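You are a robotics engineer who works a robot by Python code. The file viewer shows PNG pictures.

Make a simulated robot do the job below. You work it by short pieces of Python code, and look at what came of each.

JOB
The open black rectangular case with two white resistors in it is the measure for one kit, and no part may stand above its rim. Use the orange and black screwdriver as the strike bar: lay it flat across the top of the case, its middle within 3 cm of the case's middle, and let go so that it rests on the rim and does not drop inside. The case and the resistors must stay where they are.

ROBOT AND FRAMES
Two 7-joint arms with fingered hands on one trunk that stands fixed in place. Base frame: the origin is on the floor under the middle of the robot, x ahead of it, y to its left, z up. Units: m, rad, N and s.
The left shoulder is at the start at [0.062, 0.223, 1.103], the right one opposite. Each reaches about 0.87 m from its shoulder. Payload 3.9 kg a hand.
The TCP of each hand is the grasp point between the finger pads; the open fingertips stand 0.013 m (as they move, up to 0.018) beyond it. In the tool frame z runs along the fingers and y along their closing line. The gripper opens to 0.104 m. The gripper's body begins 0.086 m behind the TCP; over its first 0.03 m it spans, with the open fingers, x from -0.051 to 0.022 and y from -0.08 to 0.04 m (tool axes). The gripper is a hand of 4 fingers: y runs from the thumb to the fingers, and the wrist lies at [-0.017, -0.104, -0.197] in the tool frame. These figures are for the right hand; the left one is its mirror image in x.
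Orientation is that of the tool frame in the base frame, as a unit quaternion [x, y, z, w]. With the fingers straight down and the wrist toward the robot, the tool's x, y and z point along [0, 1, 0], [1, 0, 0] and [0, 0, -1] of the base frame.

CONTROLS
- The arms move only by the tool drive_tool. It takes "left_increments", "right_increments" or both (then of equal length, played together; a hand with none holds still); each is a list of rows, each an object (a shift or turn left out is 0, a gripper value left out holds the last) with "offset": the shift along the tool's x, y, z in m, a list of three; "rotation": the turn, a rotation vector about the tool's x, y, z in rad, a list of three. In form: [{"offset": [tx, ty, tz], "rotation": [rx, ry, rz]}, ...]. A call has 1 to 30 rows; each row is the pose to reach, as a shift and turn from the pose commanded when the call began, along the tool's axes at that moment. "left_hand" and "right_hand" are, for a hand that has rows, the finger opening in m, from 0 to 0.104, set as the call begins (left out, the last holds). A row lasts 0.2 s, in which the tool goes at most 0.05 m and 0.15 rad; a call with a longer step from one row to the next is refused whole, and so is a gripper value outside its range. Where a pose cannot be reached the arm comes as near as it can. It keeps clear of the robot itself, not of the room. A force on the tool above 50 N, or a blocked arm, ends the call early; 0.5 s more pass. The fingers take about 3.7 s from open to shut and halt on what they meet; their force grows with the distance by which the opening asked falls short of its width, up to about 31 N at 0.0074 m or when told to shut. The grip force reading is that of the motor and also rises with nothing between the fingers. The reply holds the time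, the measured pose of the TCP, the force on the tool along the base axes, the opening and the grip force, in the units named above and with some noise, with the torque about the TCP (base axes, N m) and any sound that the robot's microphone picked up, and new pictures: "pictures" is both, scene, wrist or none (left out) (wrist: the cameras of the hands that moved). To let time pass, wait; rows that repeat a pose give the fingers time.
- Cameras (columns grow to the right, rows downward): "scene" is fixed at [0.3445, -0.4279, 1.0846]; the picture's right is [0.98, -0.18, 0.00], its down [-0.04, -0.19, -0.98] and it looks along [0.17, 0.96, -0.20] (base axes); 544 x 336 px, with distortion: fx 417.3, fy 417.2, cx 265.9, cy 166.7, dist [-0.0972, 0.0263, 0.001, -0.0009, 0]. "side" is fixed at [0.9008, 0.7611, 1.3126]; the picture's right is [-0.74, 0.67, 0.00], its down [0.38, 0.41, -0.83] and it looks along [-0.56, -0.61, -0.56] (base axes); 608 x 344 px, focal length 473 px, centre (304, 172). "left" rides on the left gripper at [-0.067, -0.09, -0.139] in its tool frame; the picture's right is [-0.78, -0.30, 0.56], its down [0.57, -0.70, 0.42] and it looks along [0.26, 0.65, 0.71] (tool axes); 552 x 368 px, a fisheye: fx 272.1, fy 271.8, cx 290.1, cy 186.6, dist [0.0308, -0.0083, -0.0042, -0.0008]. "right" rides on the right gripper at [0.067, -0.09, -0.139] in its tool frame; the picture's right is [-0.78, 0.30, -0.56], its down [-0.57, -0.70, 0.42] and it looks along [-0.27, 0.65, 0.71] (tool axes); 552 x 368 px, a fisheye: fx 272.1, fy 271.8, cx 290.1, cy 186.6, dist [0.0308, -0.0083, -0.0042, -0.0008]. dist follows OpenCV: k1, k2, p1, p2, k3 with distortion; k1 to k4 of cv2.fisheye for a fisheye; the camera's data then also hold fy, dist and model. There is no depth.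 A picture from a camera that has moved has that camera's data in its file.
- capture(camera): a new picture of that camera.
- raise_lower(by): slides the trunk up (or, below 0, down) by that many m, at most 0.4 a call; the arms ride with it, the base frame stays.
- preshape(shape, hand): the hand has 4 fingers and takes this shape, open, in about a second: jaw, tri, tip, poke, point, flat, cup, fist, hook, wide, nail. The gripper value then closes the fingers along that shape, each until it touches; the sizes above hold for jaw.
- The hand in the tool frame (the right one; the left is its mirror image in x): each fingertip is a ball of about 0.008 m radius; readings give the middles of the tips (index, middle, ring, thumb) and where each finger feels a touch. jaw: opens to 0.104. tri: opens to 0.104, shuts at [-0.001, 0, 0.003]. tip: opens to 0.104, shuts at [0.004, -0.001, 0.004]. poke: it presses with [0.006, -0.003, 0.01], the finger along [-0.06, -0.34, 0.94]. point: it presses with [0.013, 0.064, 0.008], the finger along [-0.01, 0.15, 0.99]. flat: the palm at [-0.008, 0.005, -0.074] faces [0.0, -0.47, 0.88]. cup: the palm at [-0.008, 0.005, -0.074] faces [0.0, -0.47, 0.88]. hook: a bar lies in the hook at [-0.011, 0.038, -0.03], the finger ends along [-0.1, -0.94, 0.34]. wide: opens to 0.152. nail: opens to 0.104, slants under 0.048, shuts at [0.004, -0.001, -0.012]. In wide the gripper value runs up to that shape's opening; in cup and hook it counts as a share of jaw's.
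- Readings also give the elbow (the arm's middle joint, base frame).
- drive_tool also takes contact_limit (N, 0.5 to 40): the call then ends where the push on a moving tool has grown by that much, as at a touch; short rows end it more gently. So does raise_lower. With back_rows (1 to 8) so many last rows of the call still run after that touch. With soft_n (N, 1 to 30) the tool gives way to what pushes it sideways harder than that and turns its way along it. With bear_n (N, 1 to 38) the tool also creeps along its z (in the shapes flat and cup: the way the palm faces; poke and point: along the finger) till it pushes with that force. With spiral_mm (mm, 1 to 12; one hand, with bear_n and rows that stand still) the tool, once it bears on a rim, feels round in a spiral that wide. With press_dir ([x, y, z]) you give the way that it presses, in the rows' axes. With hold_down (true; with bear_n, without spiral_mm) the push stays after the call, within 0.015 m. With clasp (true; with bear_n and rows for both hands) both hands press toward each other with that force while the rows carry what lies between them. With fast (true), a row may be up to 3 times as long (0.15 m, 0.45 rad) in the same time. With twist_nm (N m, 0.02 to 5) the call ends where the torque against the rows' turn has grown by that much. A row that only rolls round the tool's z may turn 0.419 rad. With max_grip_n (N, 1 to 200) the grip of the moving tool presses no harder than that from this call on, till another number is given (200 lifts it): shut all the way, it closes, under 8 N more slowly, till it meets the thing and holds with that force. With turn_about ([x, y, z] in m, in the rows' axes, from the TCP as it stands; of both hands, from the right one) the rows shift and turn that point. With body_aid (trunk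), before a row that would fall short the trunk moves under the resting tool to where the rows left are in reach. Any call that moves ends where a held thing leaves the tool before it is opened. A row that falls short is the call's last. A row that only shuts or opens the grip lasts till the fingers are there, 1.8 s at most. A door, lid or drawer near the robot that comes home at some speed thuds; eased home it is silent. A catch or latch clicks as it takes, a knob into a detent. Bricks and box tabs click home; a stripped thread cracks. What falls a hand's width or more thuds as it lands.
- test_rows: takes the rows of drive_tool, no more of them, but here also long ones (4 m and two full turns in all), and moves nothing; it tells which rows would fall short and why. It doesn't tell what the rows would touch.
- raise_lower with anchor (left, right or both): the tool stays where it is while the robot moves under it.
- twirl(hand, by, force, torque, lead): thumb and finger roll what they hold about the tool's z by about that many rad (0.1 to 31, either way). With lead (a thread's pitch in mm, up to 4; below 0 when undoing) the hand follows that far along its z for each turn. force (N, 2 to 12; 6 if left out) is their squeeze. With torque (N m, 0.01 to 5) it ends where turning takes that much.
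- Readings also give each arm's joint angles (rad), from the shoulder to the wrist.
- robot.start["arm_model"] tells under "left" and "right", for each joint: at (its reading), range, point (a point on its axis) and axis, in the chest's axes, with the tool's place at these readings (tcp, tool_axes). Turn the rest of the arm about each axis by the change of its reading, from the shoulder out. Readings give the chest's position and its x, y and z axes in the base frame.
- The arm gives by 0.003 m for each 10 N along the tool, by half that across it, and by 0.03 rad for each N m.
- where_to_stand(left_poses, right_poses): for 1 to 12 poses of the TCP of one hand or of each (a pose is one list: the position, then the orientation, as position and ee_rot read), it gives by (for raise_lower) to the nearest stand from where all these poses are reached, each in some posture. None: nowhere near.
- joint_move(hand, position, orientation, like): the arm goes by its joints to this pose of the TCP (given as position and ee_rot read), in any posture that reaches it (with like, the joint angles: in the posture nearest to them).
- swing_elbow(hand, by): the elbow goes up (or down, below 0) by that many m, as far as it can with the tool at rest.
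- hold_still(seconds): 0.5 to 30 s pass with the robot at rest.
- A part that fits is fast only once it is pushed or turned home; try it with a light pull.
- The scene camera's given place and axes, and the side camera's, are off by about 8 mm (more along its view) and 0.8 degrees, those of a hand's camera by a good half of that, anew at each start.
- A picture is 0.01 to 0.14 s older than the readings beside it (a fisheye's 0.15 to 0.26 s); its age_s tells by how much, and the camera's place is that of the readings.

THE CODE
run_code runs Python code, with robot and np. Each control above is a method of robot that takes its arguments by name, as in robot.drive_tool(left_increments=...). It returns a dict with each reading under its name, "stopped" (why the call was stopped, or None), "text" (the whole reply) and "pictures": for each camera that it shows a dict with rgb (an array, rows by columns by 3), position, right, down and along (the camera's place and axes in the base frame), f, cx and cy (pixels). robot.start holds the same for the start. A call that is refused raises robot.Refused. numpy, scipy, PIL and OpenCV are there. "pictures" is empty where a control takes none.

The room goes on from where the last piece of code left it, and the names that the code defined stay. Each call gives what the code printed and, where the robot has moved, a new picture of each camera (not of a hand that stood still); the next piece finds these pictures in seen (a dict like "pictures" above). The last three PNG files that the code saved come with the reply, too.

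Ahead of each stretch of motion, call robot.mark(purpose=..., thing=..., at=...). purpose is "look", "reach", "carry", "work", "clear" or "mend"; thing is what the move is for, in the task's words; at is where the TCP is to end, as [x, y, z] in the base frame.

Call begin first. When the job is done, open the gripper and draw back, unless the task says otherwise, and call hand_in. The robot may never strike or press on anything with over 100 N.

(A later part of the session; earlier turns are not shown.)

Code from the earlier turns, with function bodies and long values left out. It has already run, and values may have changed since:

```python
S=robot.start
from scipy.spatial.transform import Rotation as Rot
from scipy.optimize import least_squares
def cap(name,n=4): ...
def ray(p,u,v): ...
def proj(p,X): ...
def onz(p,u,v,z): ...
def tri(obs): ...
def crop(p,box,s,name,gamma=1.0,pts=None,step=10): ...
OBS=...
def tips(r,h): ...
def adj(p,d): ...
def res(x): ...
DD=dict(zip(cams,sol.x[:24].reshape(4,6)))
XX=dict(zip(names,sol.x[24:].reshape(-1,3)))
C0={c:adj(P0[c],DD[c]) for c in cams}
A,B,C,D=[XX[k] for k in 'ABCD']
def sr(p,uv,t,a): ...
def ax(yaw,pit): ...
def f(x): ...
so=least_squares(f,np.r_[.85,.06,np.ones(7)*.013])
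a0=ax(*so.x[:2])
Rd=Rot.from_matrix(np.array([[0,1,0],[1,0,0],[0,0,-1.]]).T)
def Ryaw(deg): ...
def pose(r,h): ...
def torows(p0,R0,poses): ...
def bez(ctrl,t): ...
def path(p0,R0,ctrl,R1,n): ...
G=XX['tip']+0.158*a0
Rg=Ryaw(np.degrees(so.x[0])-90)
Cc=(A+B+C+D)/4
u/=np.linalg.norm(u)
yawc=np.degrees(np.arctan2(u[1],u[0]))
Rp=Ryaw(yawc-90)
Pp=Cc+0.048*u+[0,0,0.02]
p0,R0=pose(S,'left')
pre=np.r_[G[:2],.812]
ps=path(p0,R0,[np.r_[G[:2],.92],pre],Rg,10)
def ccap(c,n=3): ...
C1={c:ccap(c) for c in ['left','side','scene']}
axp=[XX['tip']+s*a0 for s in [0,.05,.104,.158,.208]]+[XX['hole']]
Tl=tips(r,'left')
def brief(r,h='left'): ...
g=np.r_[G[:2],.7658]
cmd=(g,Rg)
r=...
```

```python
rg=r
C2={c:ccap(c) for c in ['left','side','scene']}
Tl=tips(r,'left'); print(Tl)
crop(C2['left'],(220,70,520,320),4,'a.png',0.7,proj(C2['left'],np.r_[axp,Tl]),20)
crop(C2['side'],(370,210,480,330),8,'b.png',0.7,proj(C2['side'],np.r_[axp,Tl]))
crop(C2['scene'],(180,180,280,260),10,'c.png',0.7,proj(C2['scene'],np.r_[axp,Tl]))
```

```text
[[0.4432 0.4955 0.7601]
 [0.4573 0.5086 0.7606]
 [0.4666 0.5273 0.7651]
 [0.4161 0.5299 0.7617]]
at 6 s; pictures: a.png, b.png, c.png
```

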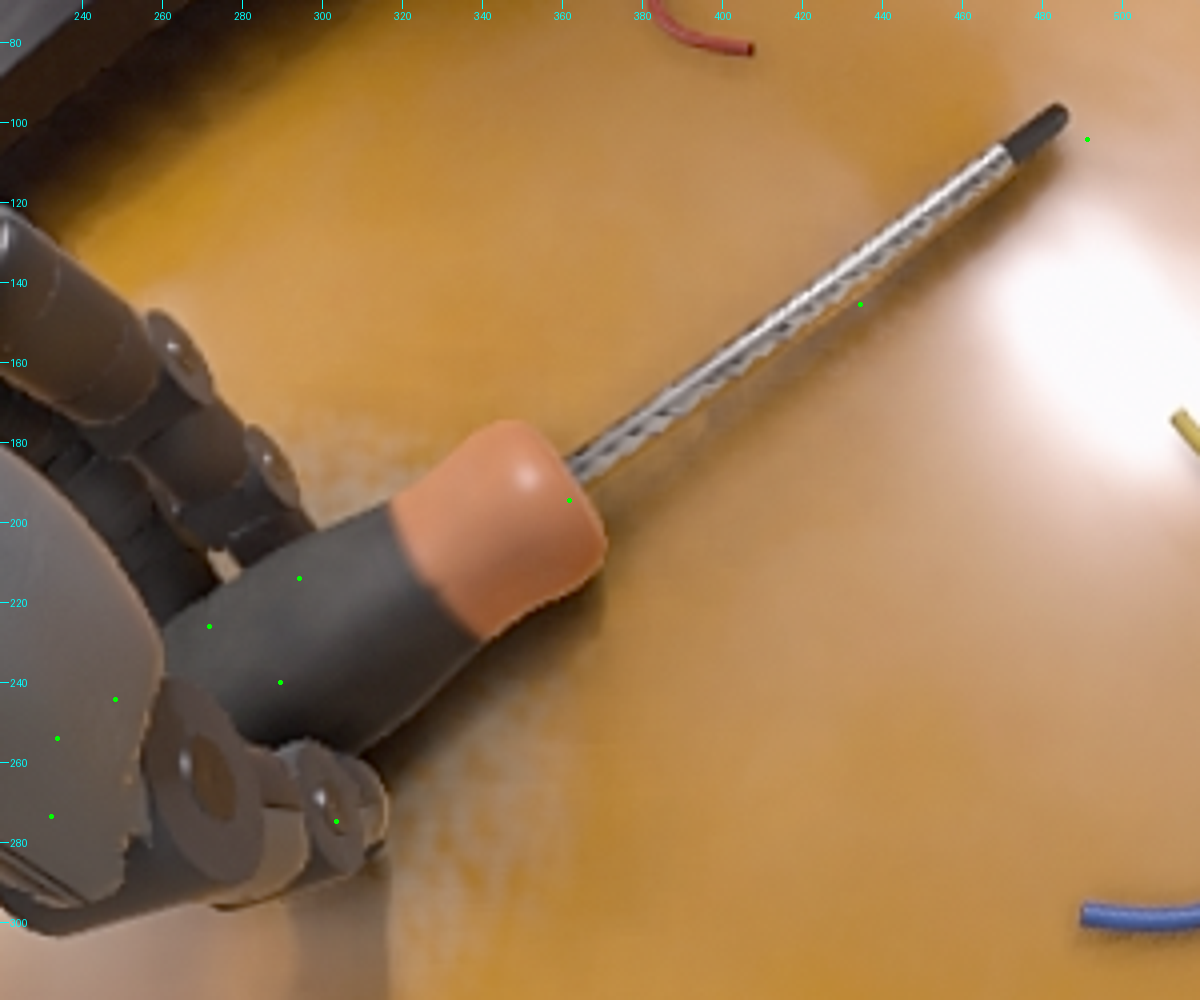

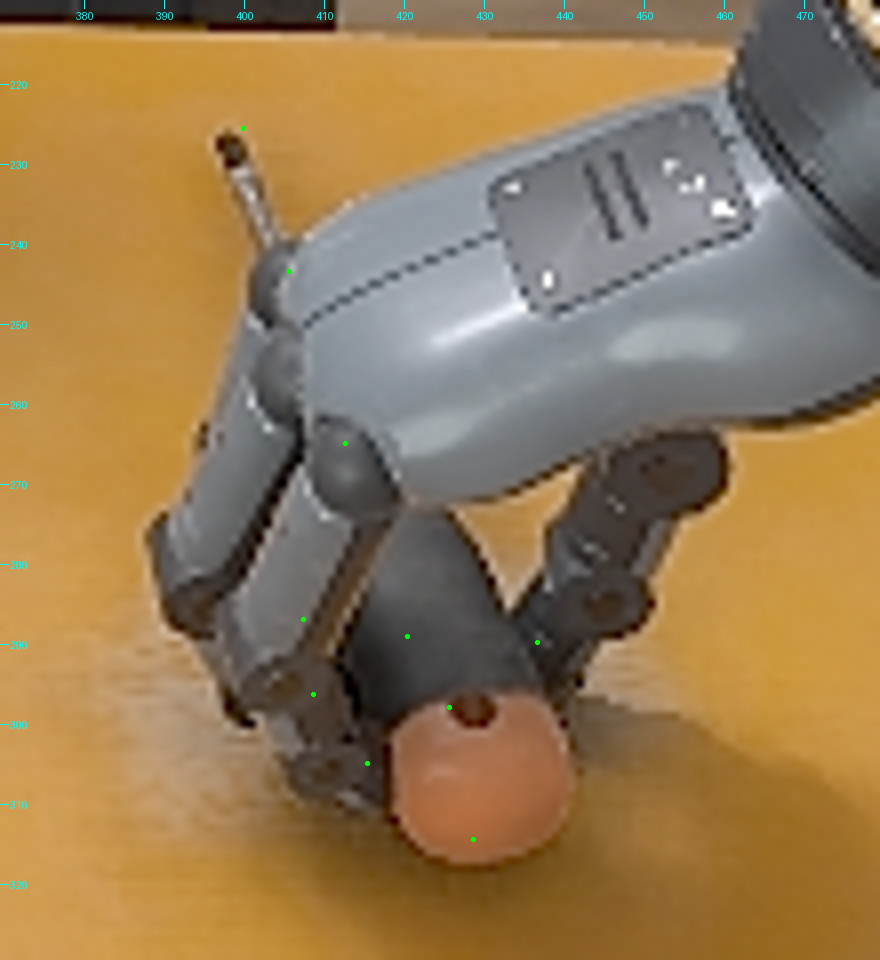

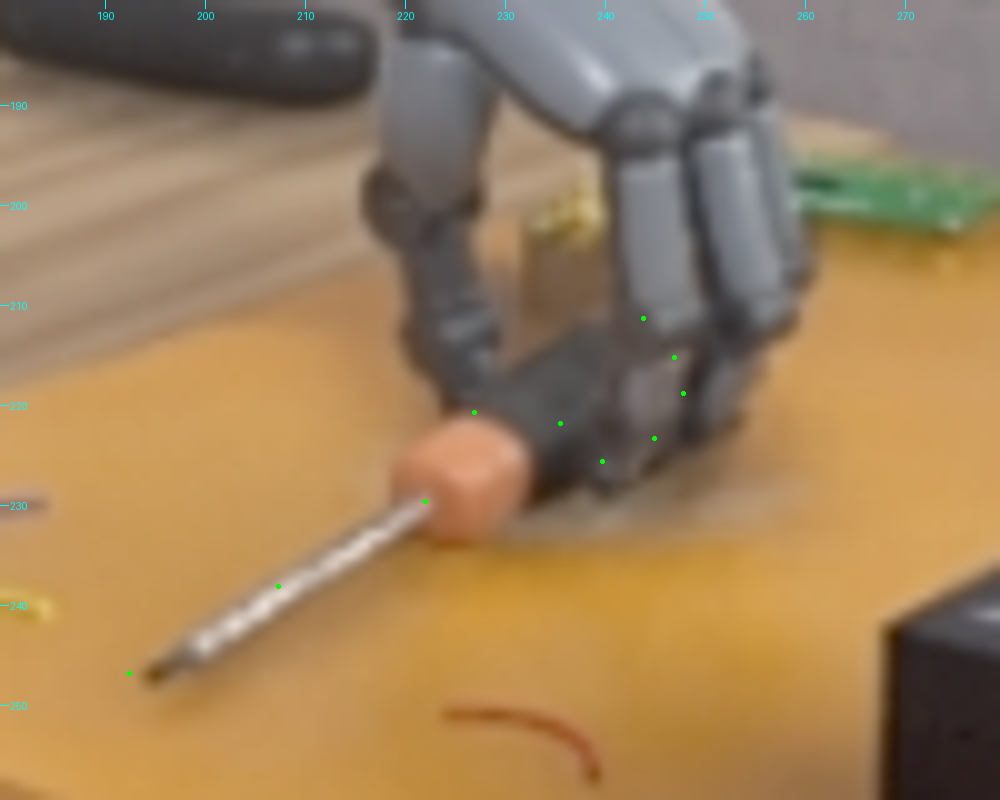

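```python
tip2,e=tri([(C2['left'],485.5,96.7),(C2['side'],397.8,226.3),(C2['scene'],193.7,247.3)]);print(tip2,e)
base2,e=tri([(C2['left'],359.5,189.5),(C2['scene'],222.2,229.4)]);print(base2,e)
hole2=onz(C2['side'],428.6,298.2,.7816);print(hole2)
yaw2=np.arctan2(*(hole2-tip2)[1::-1]);print(np.degrees(yaw2),np.degrees(np.arctan2(*(base2-tip2)[1::-1])))
pg,Rgm=pose(rg,'left')
tipT=Rgm.inv().apply(tip2-pg); aT=Rgm.inv().apply(ax(yaw2,so.x[1])); print(tipT,aT)
def place_pose(tipT,aT,smid=.109,rs=.0028,rh=.0158,rim=.8206,L=.1445):
    pit=np.arctan2(rh-rs,L)
    a=ax(np.radians(yawc),pit)
    R=Rot.align_vectors([a,[0,0,-1]],[aT,[0,0,1]],weights=[1e4,1])[0]
    mid=np.r_[Cc[:2],rim+(rs+rh)/2]
    return mid-R.apply(tipT+smid*aT),R
Pp,Rp=place_pose(tipT,aT); print(Pp,Rp.as_matrix())
print('tips at place',Pp+Rp.apply(rg['left_fingertips']))
hov=Pp+[0,0,.025]
ps=path(*cmd,[cmd[0]+[0,0,.13],np.r_[cmd[0][:2]*.8+hov[:2]*.2,.90],hov+[0,0,.05],hov],Rp,20)
pr,Rr=pose(rg,'right')
pr1=pr+[-.03,-.07,0.0]
psr=path(pr,Rr,[pr1],Rr,12); psr+= [psr[-1]]*8
for (p,R),(q,_) in zip(ps,psr):
    cam=p+R.apply([-.067,-.09,-.139])
    print(p,'tip',p+R.apply(tipT),'cam',cam)
print(robot.test_rows(left_increments=torows(*cmd,ps),right_increments=torows(pr,Rr,psr))['text'])
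```

```text
[0.3356 0.3904 0.7553] [array([1.1, 3.1]), array([-0.5, -0.9]), array([ 0.4, -0.1])]
[0.4008 0.4703 0.7626] [array([1.4, 0.4]), array([ 0.3, -0.2])]
[0.4554 0.5396 0.7816]
51.23276242474578 50.78227428090549
[-0.158   0.005   0.0092] [ 0.9977 -0.0385 -0.0552]
[0.6241 0.2648 0.8348] [[-0.338   0.941  -0.0129]
 [ 0.9405  0.3383  0.032 ]
 [ 0.0345 -0.0013 -0.9994]]
tips at place [[0.6431 0.2632 0.8299]
 [0.6385 0.2818 0.8311]
 [0.6269 0.299  0.8363]
 [0.5999 0.2563 0.8319]]
[0.4351 0.5133 0.7695] tip [0.3368 0.3895 0.7602] cam [0.3231 0.5204 0.9085]
[0.4353 0.5131 0.7798] tip [0.3397 0.3872 0.7704] cam [0.3231 0.5176 0.9188]
[0.436  0.5122 0.7947] tip [0.3448 0.383  0.7852] cam [0.3238 0.5126 0.9337]
[0.4378 0.5097 0.8123] tip [0.3527 0.3766 0.8025] cam [0.3257 0.5048 0.9512]
[0.4416 0.5048 0.8305] tip [0.3639 0.3672 0.8205] cam [0.3298 0.4935 0.9694]
[0.448  0.4964 0.8478] tip [0.3791 0.3542 0.8374] cam [0.3371 0.4777 0.9866]
[0.4577 0.4836 0.8629] tip [0.3989 0.3369 0.8522] cam [0.3484 0.457  1.0017]
[0.4711 0.4659 0.8752] tip [0.4234 0.3153 0.8641] cam [0.3641 0.4309 1.0138]
[0.4882 0.4434 0.8844] tip [0.4522 0.2897 0.8729] cam [0.3841 0.3999 1.0229]
[0.5083 0.417  0.8905] tip [0.4845 0.2609 0.8785] cam [0.4079 0.365  1.0288]
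[0.5303 0.3881 0.8937] tip [0.5189 0.2306 0.8813] cam [0.4343 0.328  1.0318]
[0.5526 0.3588 0.8941] tip [0.5534 0.2009 0.8813] cam [0.4615 0.2911 1.0321]
[0.5736 0.3312 0.8923] tip [0.5861 0.1738 0.8791] cam [0.4877 0.2565 1.03  ]
[0.5917 0.3074 0.8885] tip [0.615  0.1513 0.8749] cam [0.5111 0.2267 1.026 ]
[0.6058 0.2888 0.8832] tip [0.6389 0.1346 0.8693] cam [0.5304 0.2029 1.0205]
[0.6154 0.2761 0.877 ] tip [0.657  0.124  0.8629] cam [0.5449 0.1859 1.0141]
[0.6209 0.2689 0.8707] tip [0.6695 0.1188 0.8563] cam [0.5546 0.1753 1.0077]
[0.6234 0.2657 0.8652] tip [0.6771 0.1174 0.8506] cam [0.5603 0.1697 1.002 ]
[0.624  0.2648 0.8613] tip [0.6809 0.1178 0.8466] cam [0.563  0.1674 0.998 ]
[0.6241 0.2648 0.8598] tip [0.6821 0.1181 0.8451] cam [0.5638 0.1669 0.9966]
every row is in reach
left fingertips at the last pose, as now bent (base frame): [[0.644, 0.263, 0.854], [0.639, 0.281, 0.856], [0.627, 0.298, 0.861], [0.601, 0.256, 0.857]]
right fingertips at the last pose, as now bent (base frame): [[0.537, 0.043, 0.972], [0.538, 0.02, 0.971], [0.537, -0.004, 0.975], [0.418, 0.03, 0.974]]
at 6 s; pictures: scene, side
```

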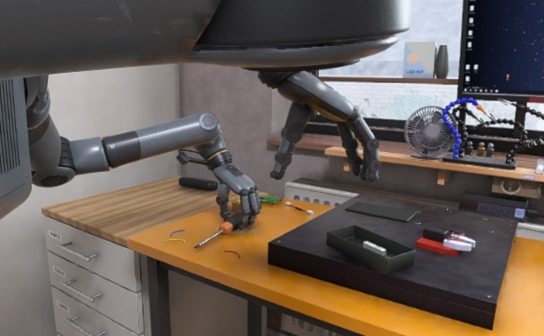

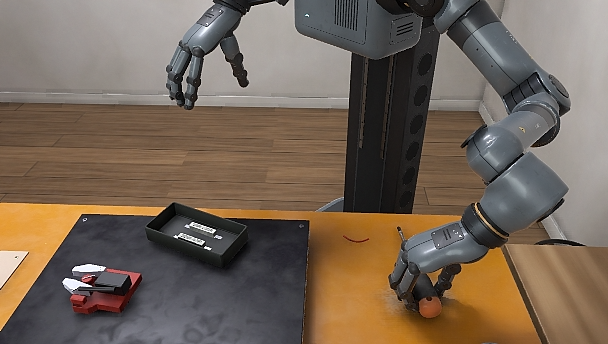

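```python
print(robot.test_rows(left_increments=torows(*cmd,ps+[(Pp-[0,0,.005],Rp)]))['text'])
crop(C2['scene'],(160,110,280,250),8,'a.png',0.7,proj(C2['scene'],[C2['left']['position'],C2['left']['position']+[-.02,0,0]]))
```

```text
every row is in reach
left fingertips at the last pose, as now bent (base frame): [[0.644, 0.263, 0.824], [0.639, 0.281, 0.826], [0.627, 0.298, 0.831], [0.601, 0.256, 0.827]]
at 6 s; pictures: scene, side, a.png
```

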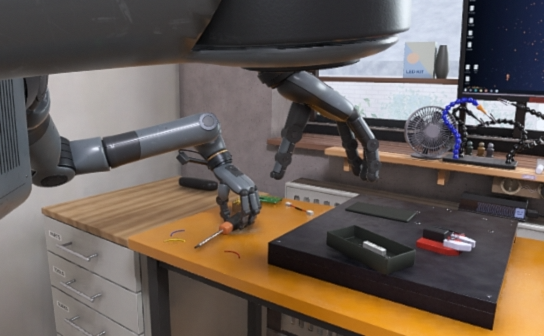

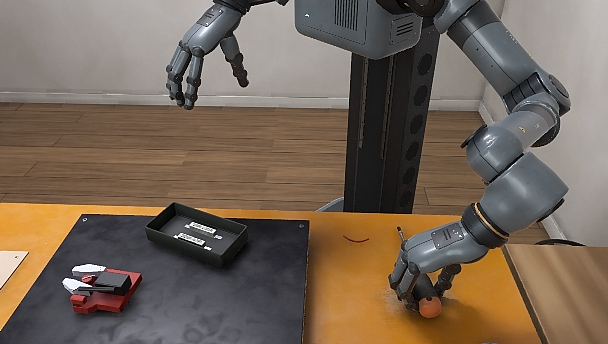

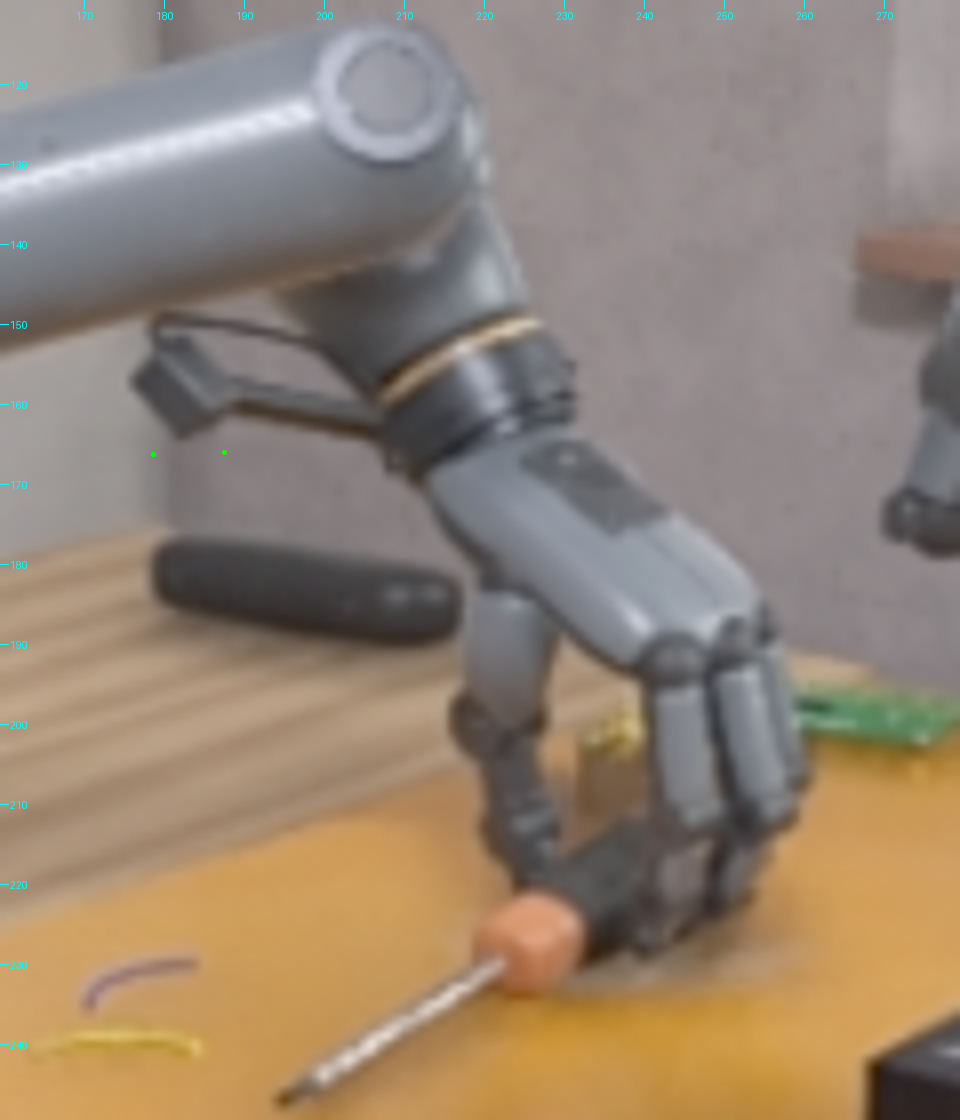

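```python
robot.mark(purpose='carry',thing='orange and black screwdriver',at=Pp.tolist())
r=robot.drive_tool(left_increments=torows(*cmd,ps))
brief(r); cmd=ps[-1]; print(cmd[0],cmd[1].as_quat())
C3={c:ccap(c) for c in ['left','side','scene','right']}
p,R=pose(r,'left')
axp=[p+R.apply(tipT+s*aT) for s in [0,.037,.104,.181,.208]]+[A,B,C,D]
Tl=tips(r,'left')
crop(C3['left'],(220,60,520,340),4,'a.png',0.6,proj(C3['left'],np.r_[axp,Tl]),20)
crop(C3['side'],(120,160,290,280),8,'b.png',0.6,proj(C3['side'],np.r_[axp,Tl]))
crop(C3['scene'],(305,170,440,285),9,'c.png',0.6,proj(C3['scene'],np.r_[axp,Tl]))
```

```text
stopped: None
clock: 10.3
left_position: [0.6249, 0.2628, 0.8585]
left_ee_rot: [0.574, 0.819, 0.011, -0.013]
left_contact_force: [-0.7, 0.6, -0.8]
left_wrist_torque: [0.01, -0.01, 0.02]
left_gripper_width: 0.0236
left_grasp_force: 12.1
left_shape: jaw
left_fingertips: [[-0.0082, 0.0176, 0.004], [0.0109, 0.0179, 0.0026], [0.0313, 0.0142, -0.0004], [0.0001, -0.0256, 0.003]]
left_touch: [[-0.0081, 0.0124, 0.0037], [0.0104, 0.013, 0.0029], [0.03, 0.0081, -0.0005], [0.0, -0.0192, 0.0029]]
left_joint angles: [0.532, 0.77, -0.478, 1.873, 0.396, -1.578, 0.988]
left_elbow: [0.2366, 0.3997, 0.9323]
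left joints allow a turn about the tool's z of: [2.793, -0.349]
[0.6241 0.2648 0.8598] [ 0.5751  0.8179  0.0094 -0.0145]
at 10 s; pictures: scene, left, side, a.png, b.png, c.png
```

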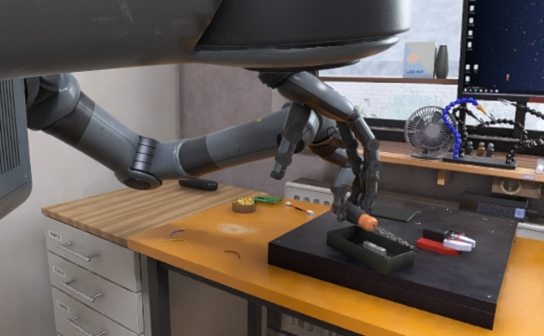

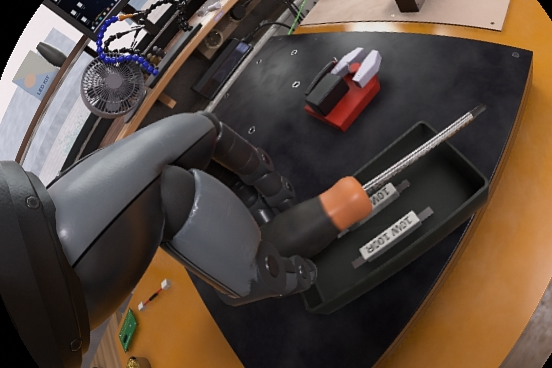

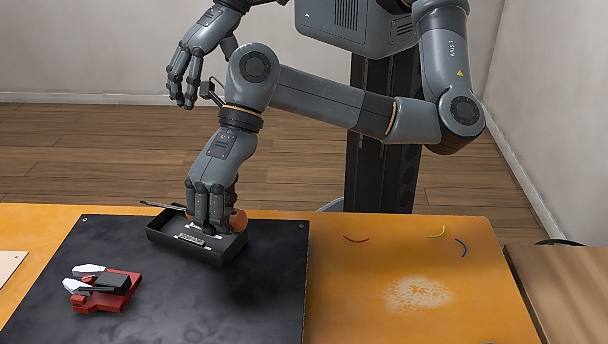

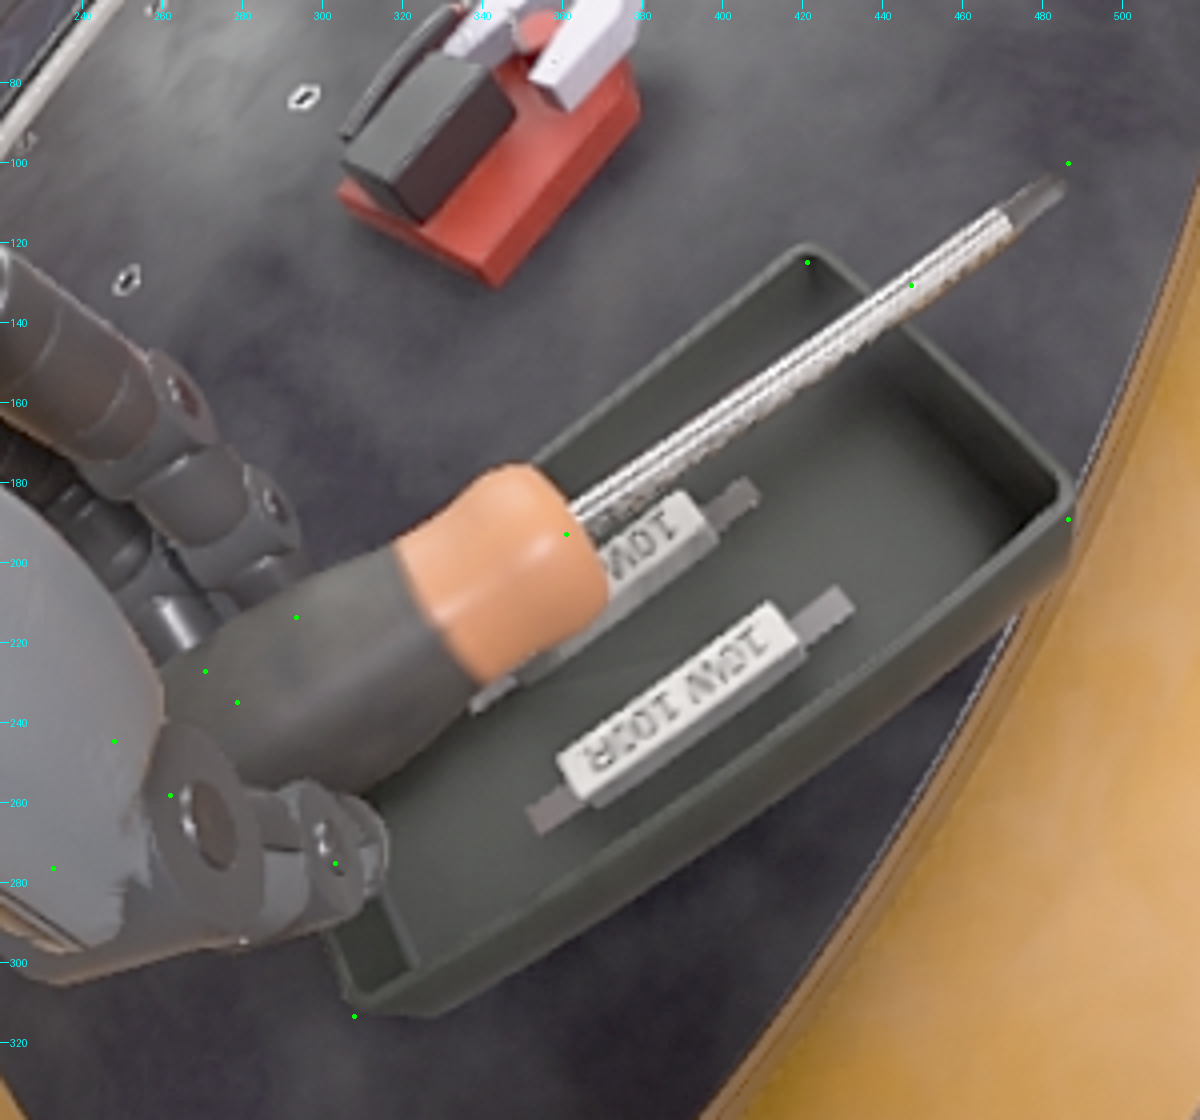

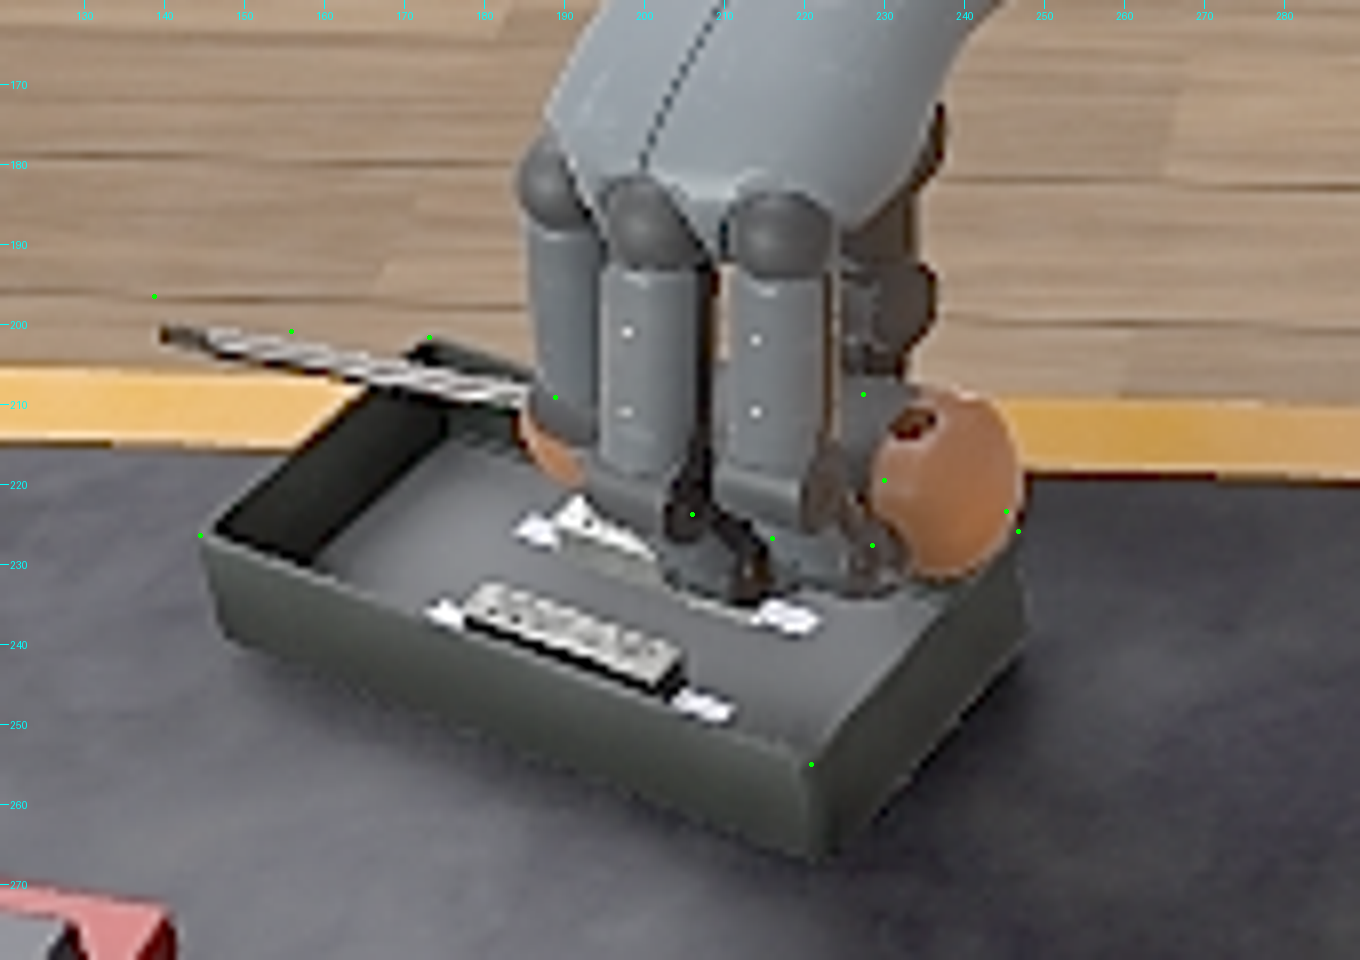

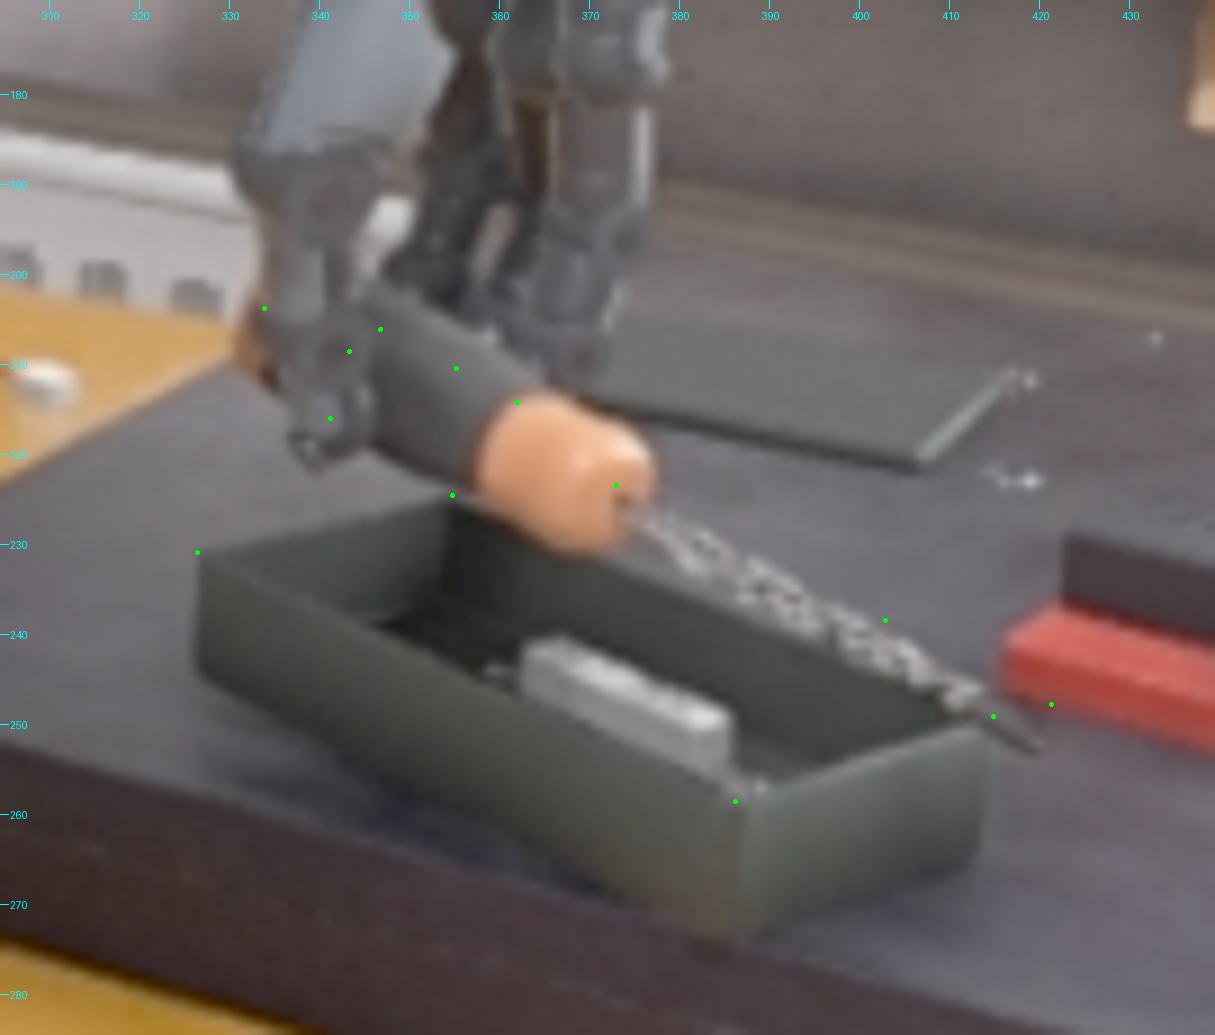

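```python
crop(C3['right'],(60,60,290,200),6,'a.png',0.6,proj(C3['right'],np.r_[axp,Tl]))
print(tri([(C3['side'],139.3,201),(C3['scene'],420.2,252.7)]))
print(tri([(C3['side'],139.3,201),(C3['scene'],420.2,252.7),(C3['left'],485,104.5)]))
print(tri([(C3['scene'],373.2,225.5),(C3['left'],360.5,190)]))
for k,uv in dict(D=(420.5,119.5),A=(489.5,182.5),B=(307.5,312)).items():
    print(k,XX[k],onz(C3['left'],*uv,.8206),tri([(C3['left'],*uv)]+[(C0[c],*w) for c,w in OBS[k].items()])[0])
print(C3['left']['position'],axp)
SIL3={'left':[(300,201.5),(280,211.5),(319,193.7),(335,183),(320,250),(310,255),(341,229.5),(360,219)],
'scene':[(350,203),(355,206.3),(365,213),(350,221.7),(355,223.5),(368,231)],
'side':[(240,207.6),(237,231.7),(190,219.7)]}
tip3=tri([(C3['side'],139.3,201),(C3['scene'],420.2,252.7),(C3['left'],485,104.5)])[0]
prof=lambda s:np.interp(s,[.104,.11,.122,.13,.142,.16,.195,.2],[.012,.0138,.013,.013,.015,.0163,.0162,.0155])
def f3(x):
    a=ax(*x); return np.array([abs(sr(C3[c],uv,tip3,a)[1])-prof(sr(C3[c],uv,tip3,a)[0]) for c in SIL3 for uv in SIL3[c]])*1000
s3=least_squares(f3,[np.radians(112),.13]); print(np.degrees(s3.x),s3.fun.round(1))
a3=ax(*s3.x)
for c in SIL3: print(c,[tuple((np.array(sr(C3[c],uv,tip3,a3))*1000).round(1).tolist()) for uv in SIL3[c]])
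print([sr(C3['left'],uv,tip3,a3) for uv in [(468.5,110.7),(472.7,117.5),(380,172.3),(383,180)]])
```

```text
(array([0.6838, 0.1171, 0.8354]), [array([ 0.5, -0. ]), array([ 0.5, -0.1])])
(array([0.6846, 0.1172, 0.8361]), [array([-0. , -0.2]), array([ 1. , -0.6]), array([0.3, 2.7])])
(array([0.6472, 0.2139, 0.8492]), [array([ 0.8, -0.3]), array([0.1, 2.3])])
D [0.702  0.1644 0.8206] [0.7074 0.1633 0.8206] [0.7027 0.1641 0.8211]
A [0.6358 0.1374 0.8204] [0.6395 0.1339 0.8206] [0.6366 0.1367 0.8205]
B [0.5804 0.2733 0.8209] [0.5817 0.2739 0.8206] [0.5806 0.2731 0.8212]
[0.5662 0.1665 0.9926] [array([0.6835, 0.1164, 0.8439]), array([0.6695, 0.1505, 0.8472]), array([0.6444, 0.2123, 0.8532]), array([0.6154, 0.2833, 0.86  ]), array([0.6053, 0.3082, 0.8624]), array([0.6358, 0.1374, 0.8204]), array([0.5804, 0.2733, 0.8209]), array([0.6478, 0.3002, 0.8204]), array([0.702 , 0.1644, 0.8206])]
[112.4663   7.9909] [ 2.4  2.7  1.6  1.2  0.3 -0.7 -1.5 -1.3 -2.5 -3.4 -2.4  0.7 -0.1  1.2  3.3  0.4 -0.7]
left [(139.1, 17.0), (153.3, 18.6), (126.5, 14.6), (114.6, 14.7), (144.7, -15.5), (151.9, -15.0), (126.9, -11.5), (113.6, -12.3)]
scene [(173.6, 13.8), (159.4, 12.9), (132.1, 11.0), (151.6, -16.4), (139.8, -14.5), (107.0, -14.1)]
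side [(195.3, -19.5), (198.9, 16.1), (110.4, 13.1)]
[(np.float64(0.013146402661938018), np.float64(0.0047324454142211505)), (np.float64(0.013438746517295751), np.float64(-0.0004778054412670805)), (np.float64(0.08764428125116087), np.float64(0.004852818471678395)), (np.float64(0.08871506438565453), np.float64(-9.845772518328707e-05))]
at 10 s; pictures: a.png
```

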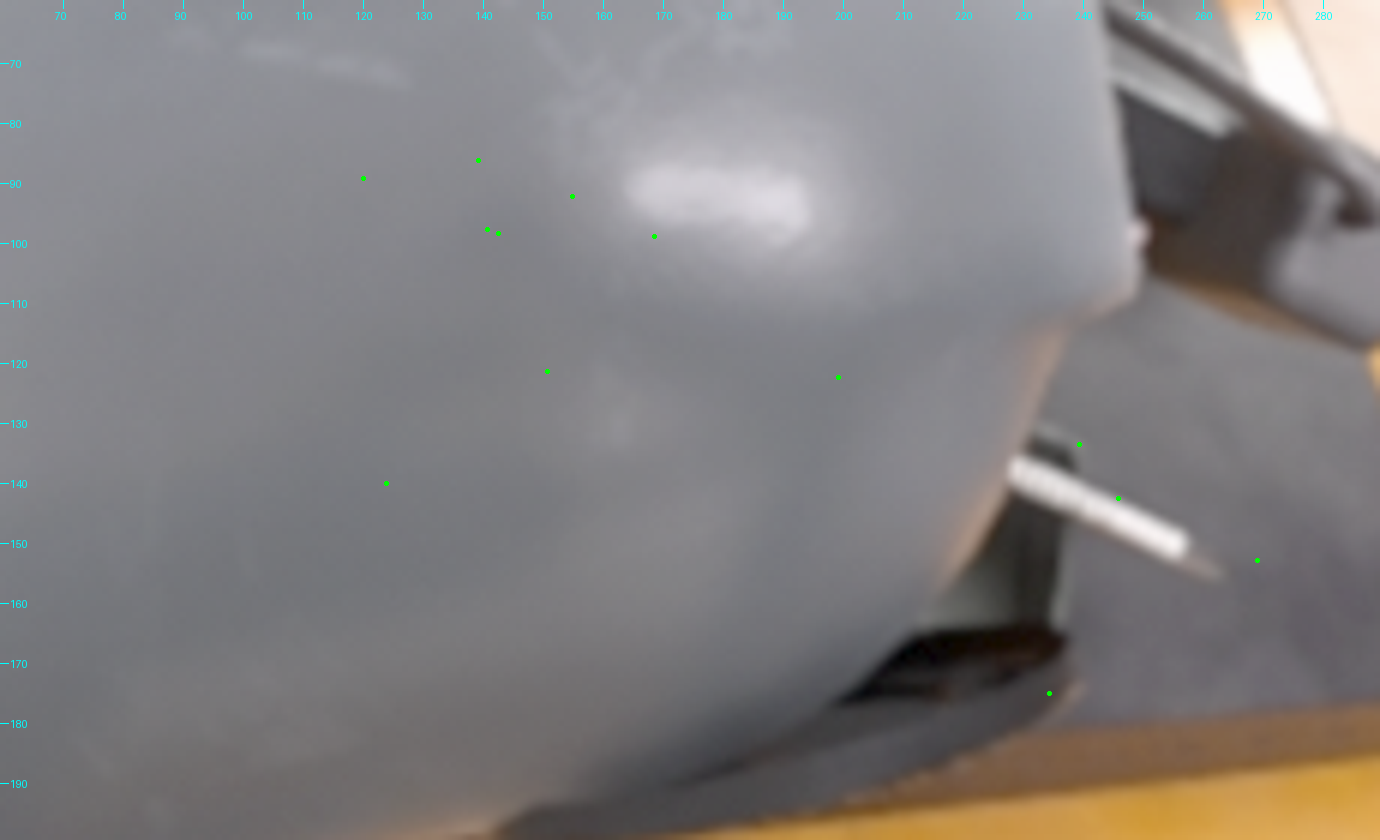

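```python
tip3=np.array([0.6838,0.1171,0.8354]); a3=ax(np.radians(112.3),np.radians(7.9))
p,R=pose(r,'left')
tipT=R.inv().apply(tip3-p); aT=R.inv().apply(a3)
Pp,Rp=place_pose(tipT,aT,smid=.109,rs=.002,rh=.0157); print(Pp,Rp.as_matrix())
print('tips at place',Pp+Rp.apply(r['left_fingertips']))
rv=(R.inv()*Rp).as_rotvec(); e=Pp+[0,0,.004]
ps=[(p+(e-p)*t,R*Rot.from_rotvec(rv*t)) for t in [.2,.45,.7,.88,1]]+[(e-[0,0,.001*i],Rp) for i in range(1,10)]
robot.mark(purpose='carry',thing='orange and black screwdriver onto the rim of the case',at=Pp.tolist())
r=robot.drive_tool(left_increments=torows(p,R,ps),contact_limit=2.0)
brief(r)
C4={c:ccap(c) for c in ['left','side','scene']}
p,R=pose(r,'left')
axp=[p+R.apply(tipT+s*aT) for s in [0,.037,.104,.181,.208]]+[A,B,C,D]
Tl=tips(r,'left'); print(Tl,np.array(axp))
crop(C4['left'],(220,60,520,340),4,'a.png',0.6,proj(C4['left'],np.r_[axp,Tl]),20)
crop(C4['side'],(120,170,290,280),8,'b.png',0.6,proj(C4['side'],np.r_[axp,Tl]))
crop(C4['scene'],(305,185,440,285),9,'c.png',0.6,proj(C4['scene'],np.r_[axp,Tl]))
```

```text
[0.6237 0.265  0.8354] [[-0.3364  0.9417  0.0036]
 [ 0.9417  0.3364 -0.0089]
 [-0.0096  0.0004 -1.    ]]
tips at place [[0.643  0.2632 0.8315]
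 [0.6369 0.2813 0.8327]
 [0.6265 0.2993 0.8355]
 [0.5996 0.2565 0.8324]]
stopped: stopped in row 13 (left hand): the force on the tool changed by as much as was asked; the commanded pose now lies on the row's line, as far along as the tool got
clock: 13.4
left_position: [0.6235, 0.2667, 0.8353]
left_ee_rot: [0.577, 0.817, -0.002, 0.002]
left_contact_force: [-0.7, -0.7, 0.3]
left_wrist_torque: [0.01, 0.02, -0.02]
left_gripper_width: 0.0236
left_grasp_force: 12.7
left_shape: jaw
left_fingertips: [[-0.0082, 0.0176, 0.004], [0.0109, 0.0179, 0.0026], [0.0313, 0.0142, -0.0004], [0.0001, -0.0256, 0.003]]
left_touch: [[-0.0086, 0.0132, 0.004], [0.0108, 0.0123, 0.0021], [0.0301, 0.0079, -0.0003], [-0.0001, -0.0198, 0.003]]
left_joint angles: [0.471, 0.766, -0.466, 1.866, 0.387, -1.496, 0.991]
left_elbow: [0.2236, 0.3995, 0.9231]
left joints allow a turn about the tool's z of: [2.967, -0.524]
stopped in row 13 (left hand): the force on the tool changed by as much as was asked; the commanded pose now lies on the row's line, as far along as the tool got
[[0.6428 0.2648 0.8313]
 [0.6367 0.2829 0.8326]
 [0.6264 0.3009 0.8355]
 [0.5993 0.2582 0.8323]] [[0.6815 0.1198 0.8184]
 [0.6678 0.154  0.822 ]
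 [0.643  0.2159 0.8286]
 [0.6145 0.287  0.8362]
 [0.6045 0.3119 0.8389]
 [0.6358 0.1374 0.8204]
 [0.5804 0.2733 0.8209]
 [0.6478 0.3002 0.8204]
 [0.702  0.1644 0.8206]]
at 13 s; pictures: scene, left, side, a.png, b.png, c.png
```

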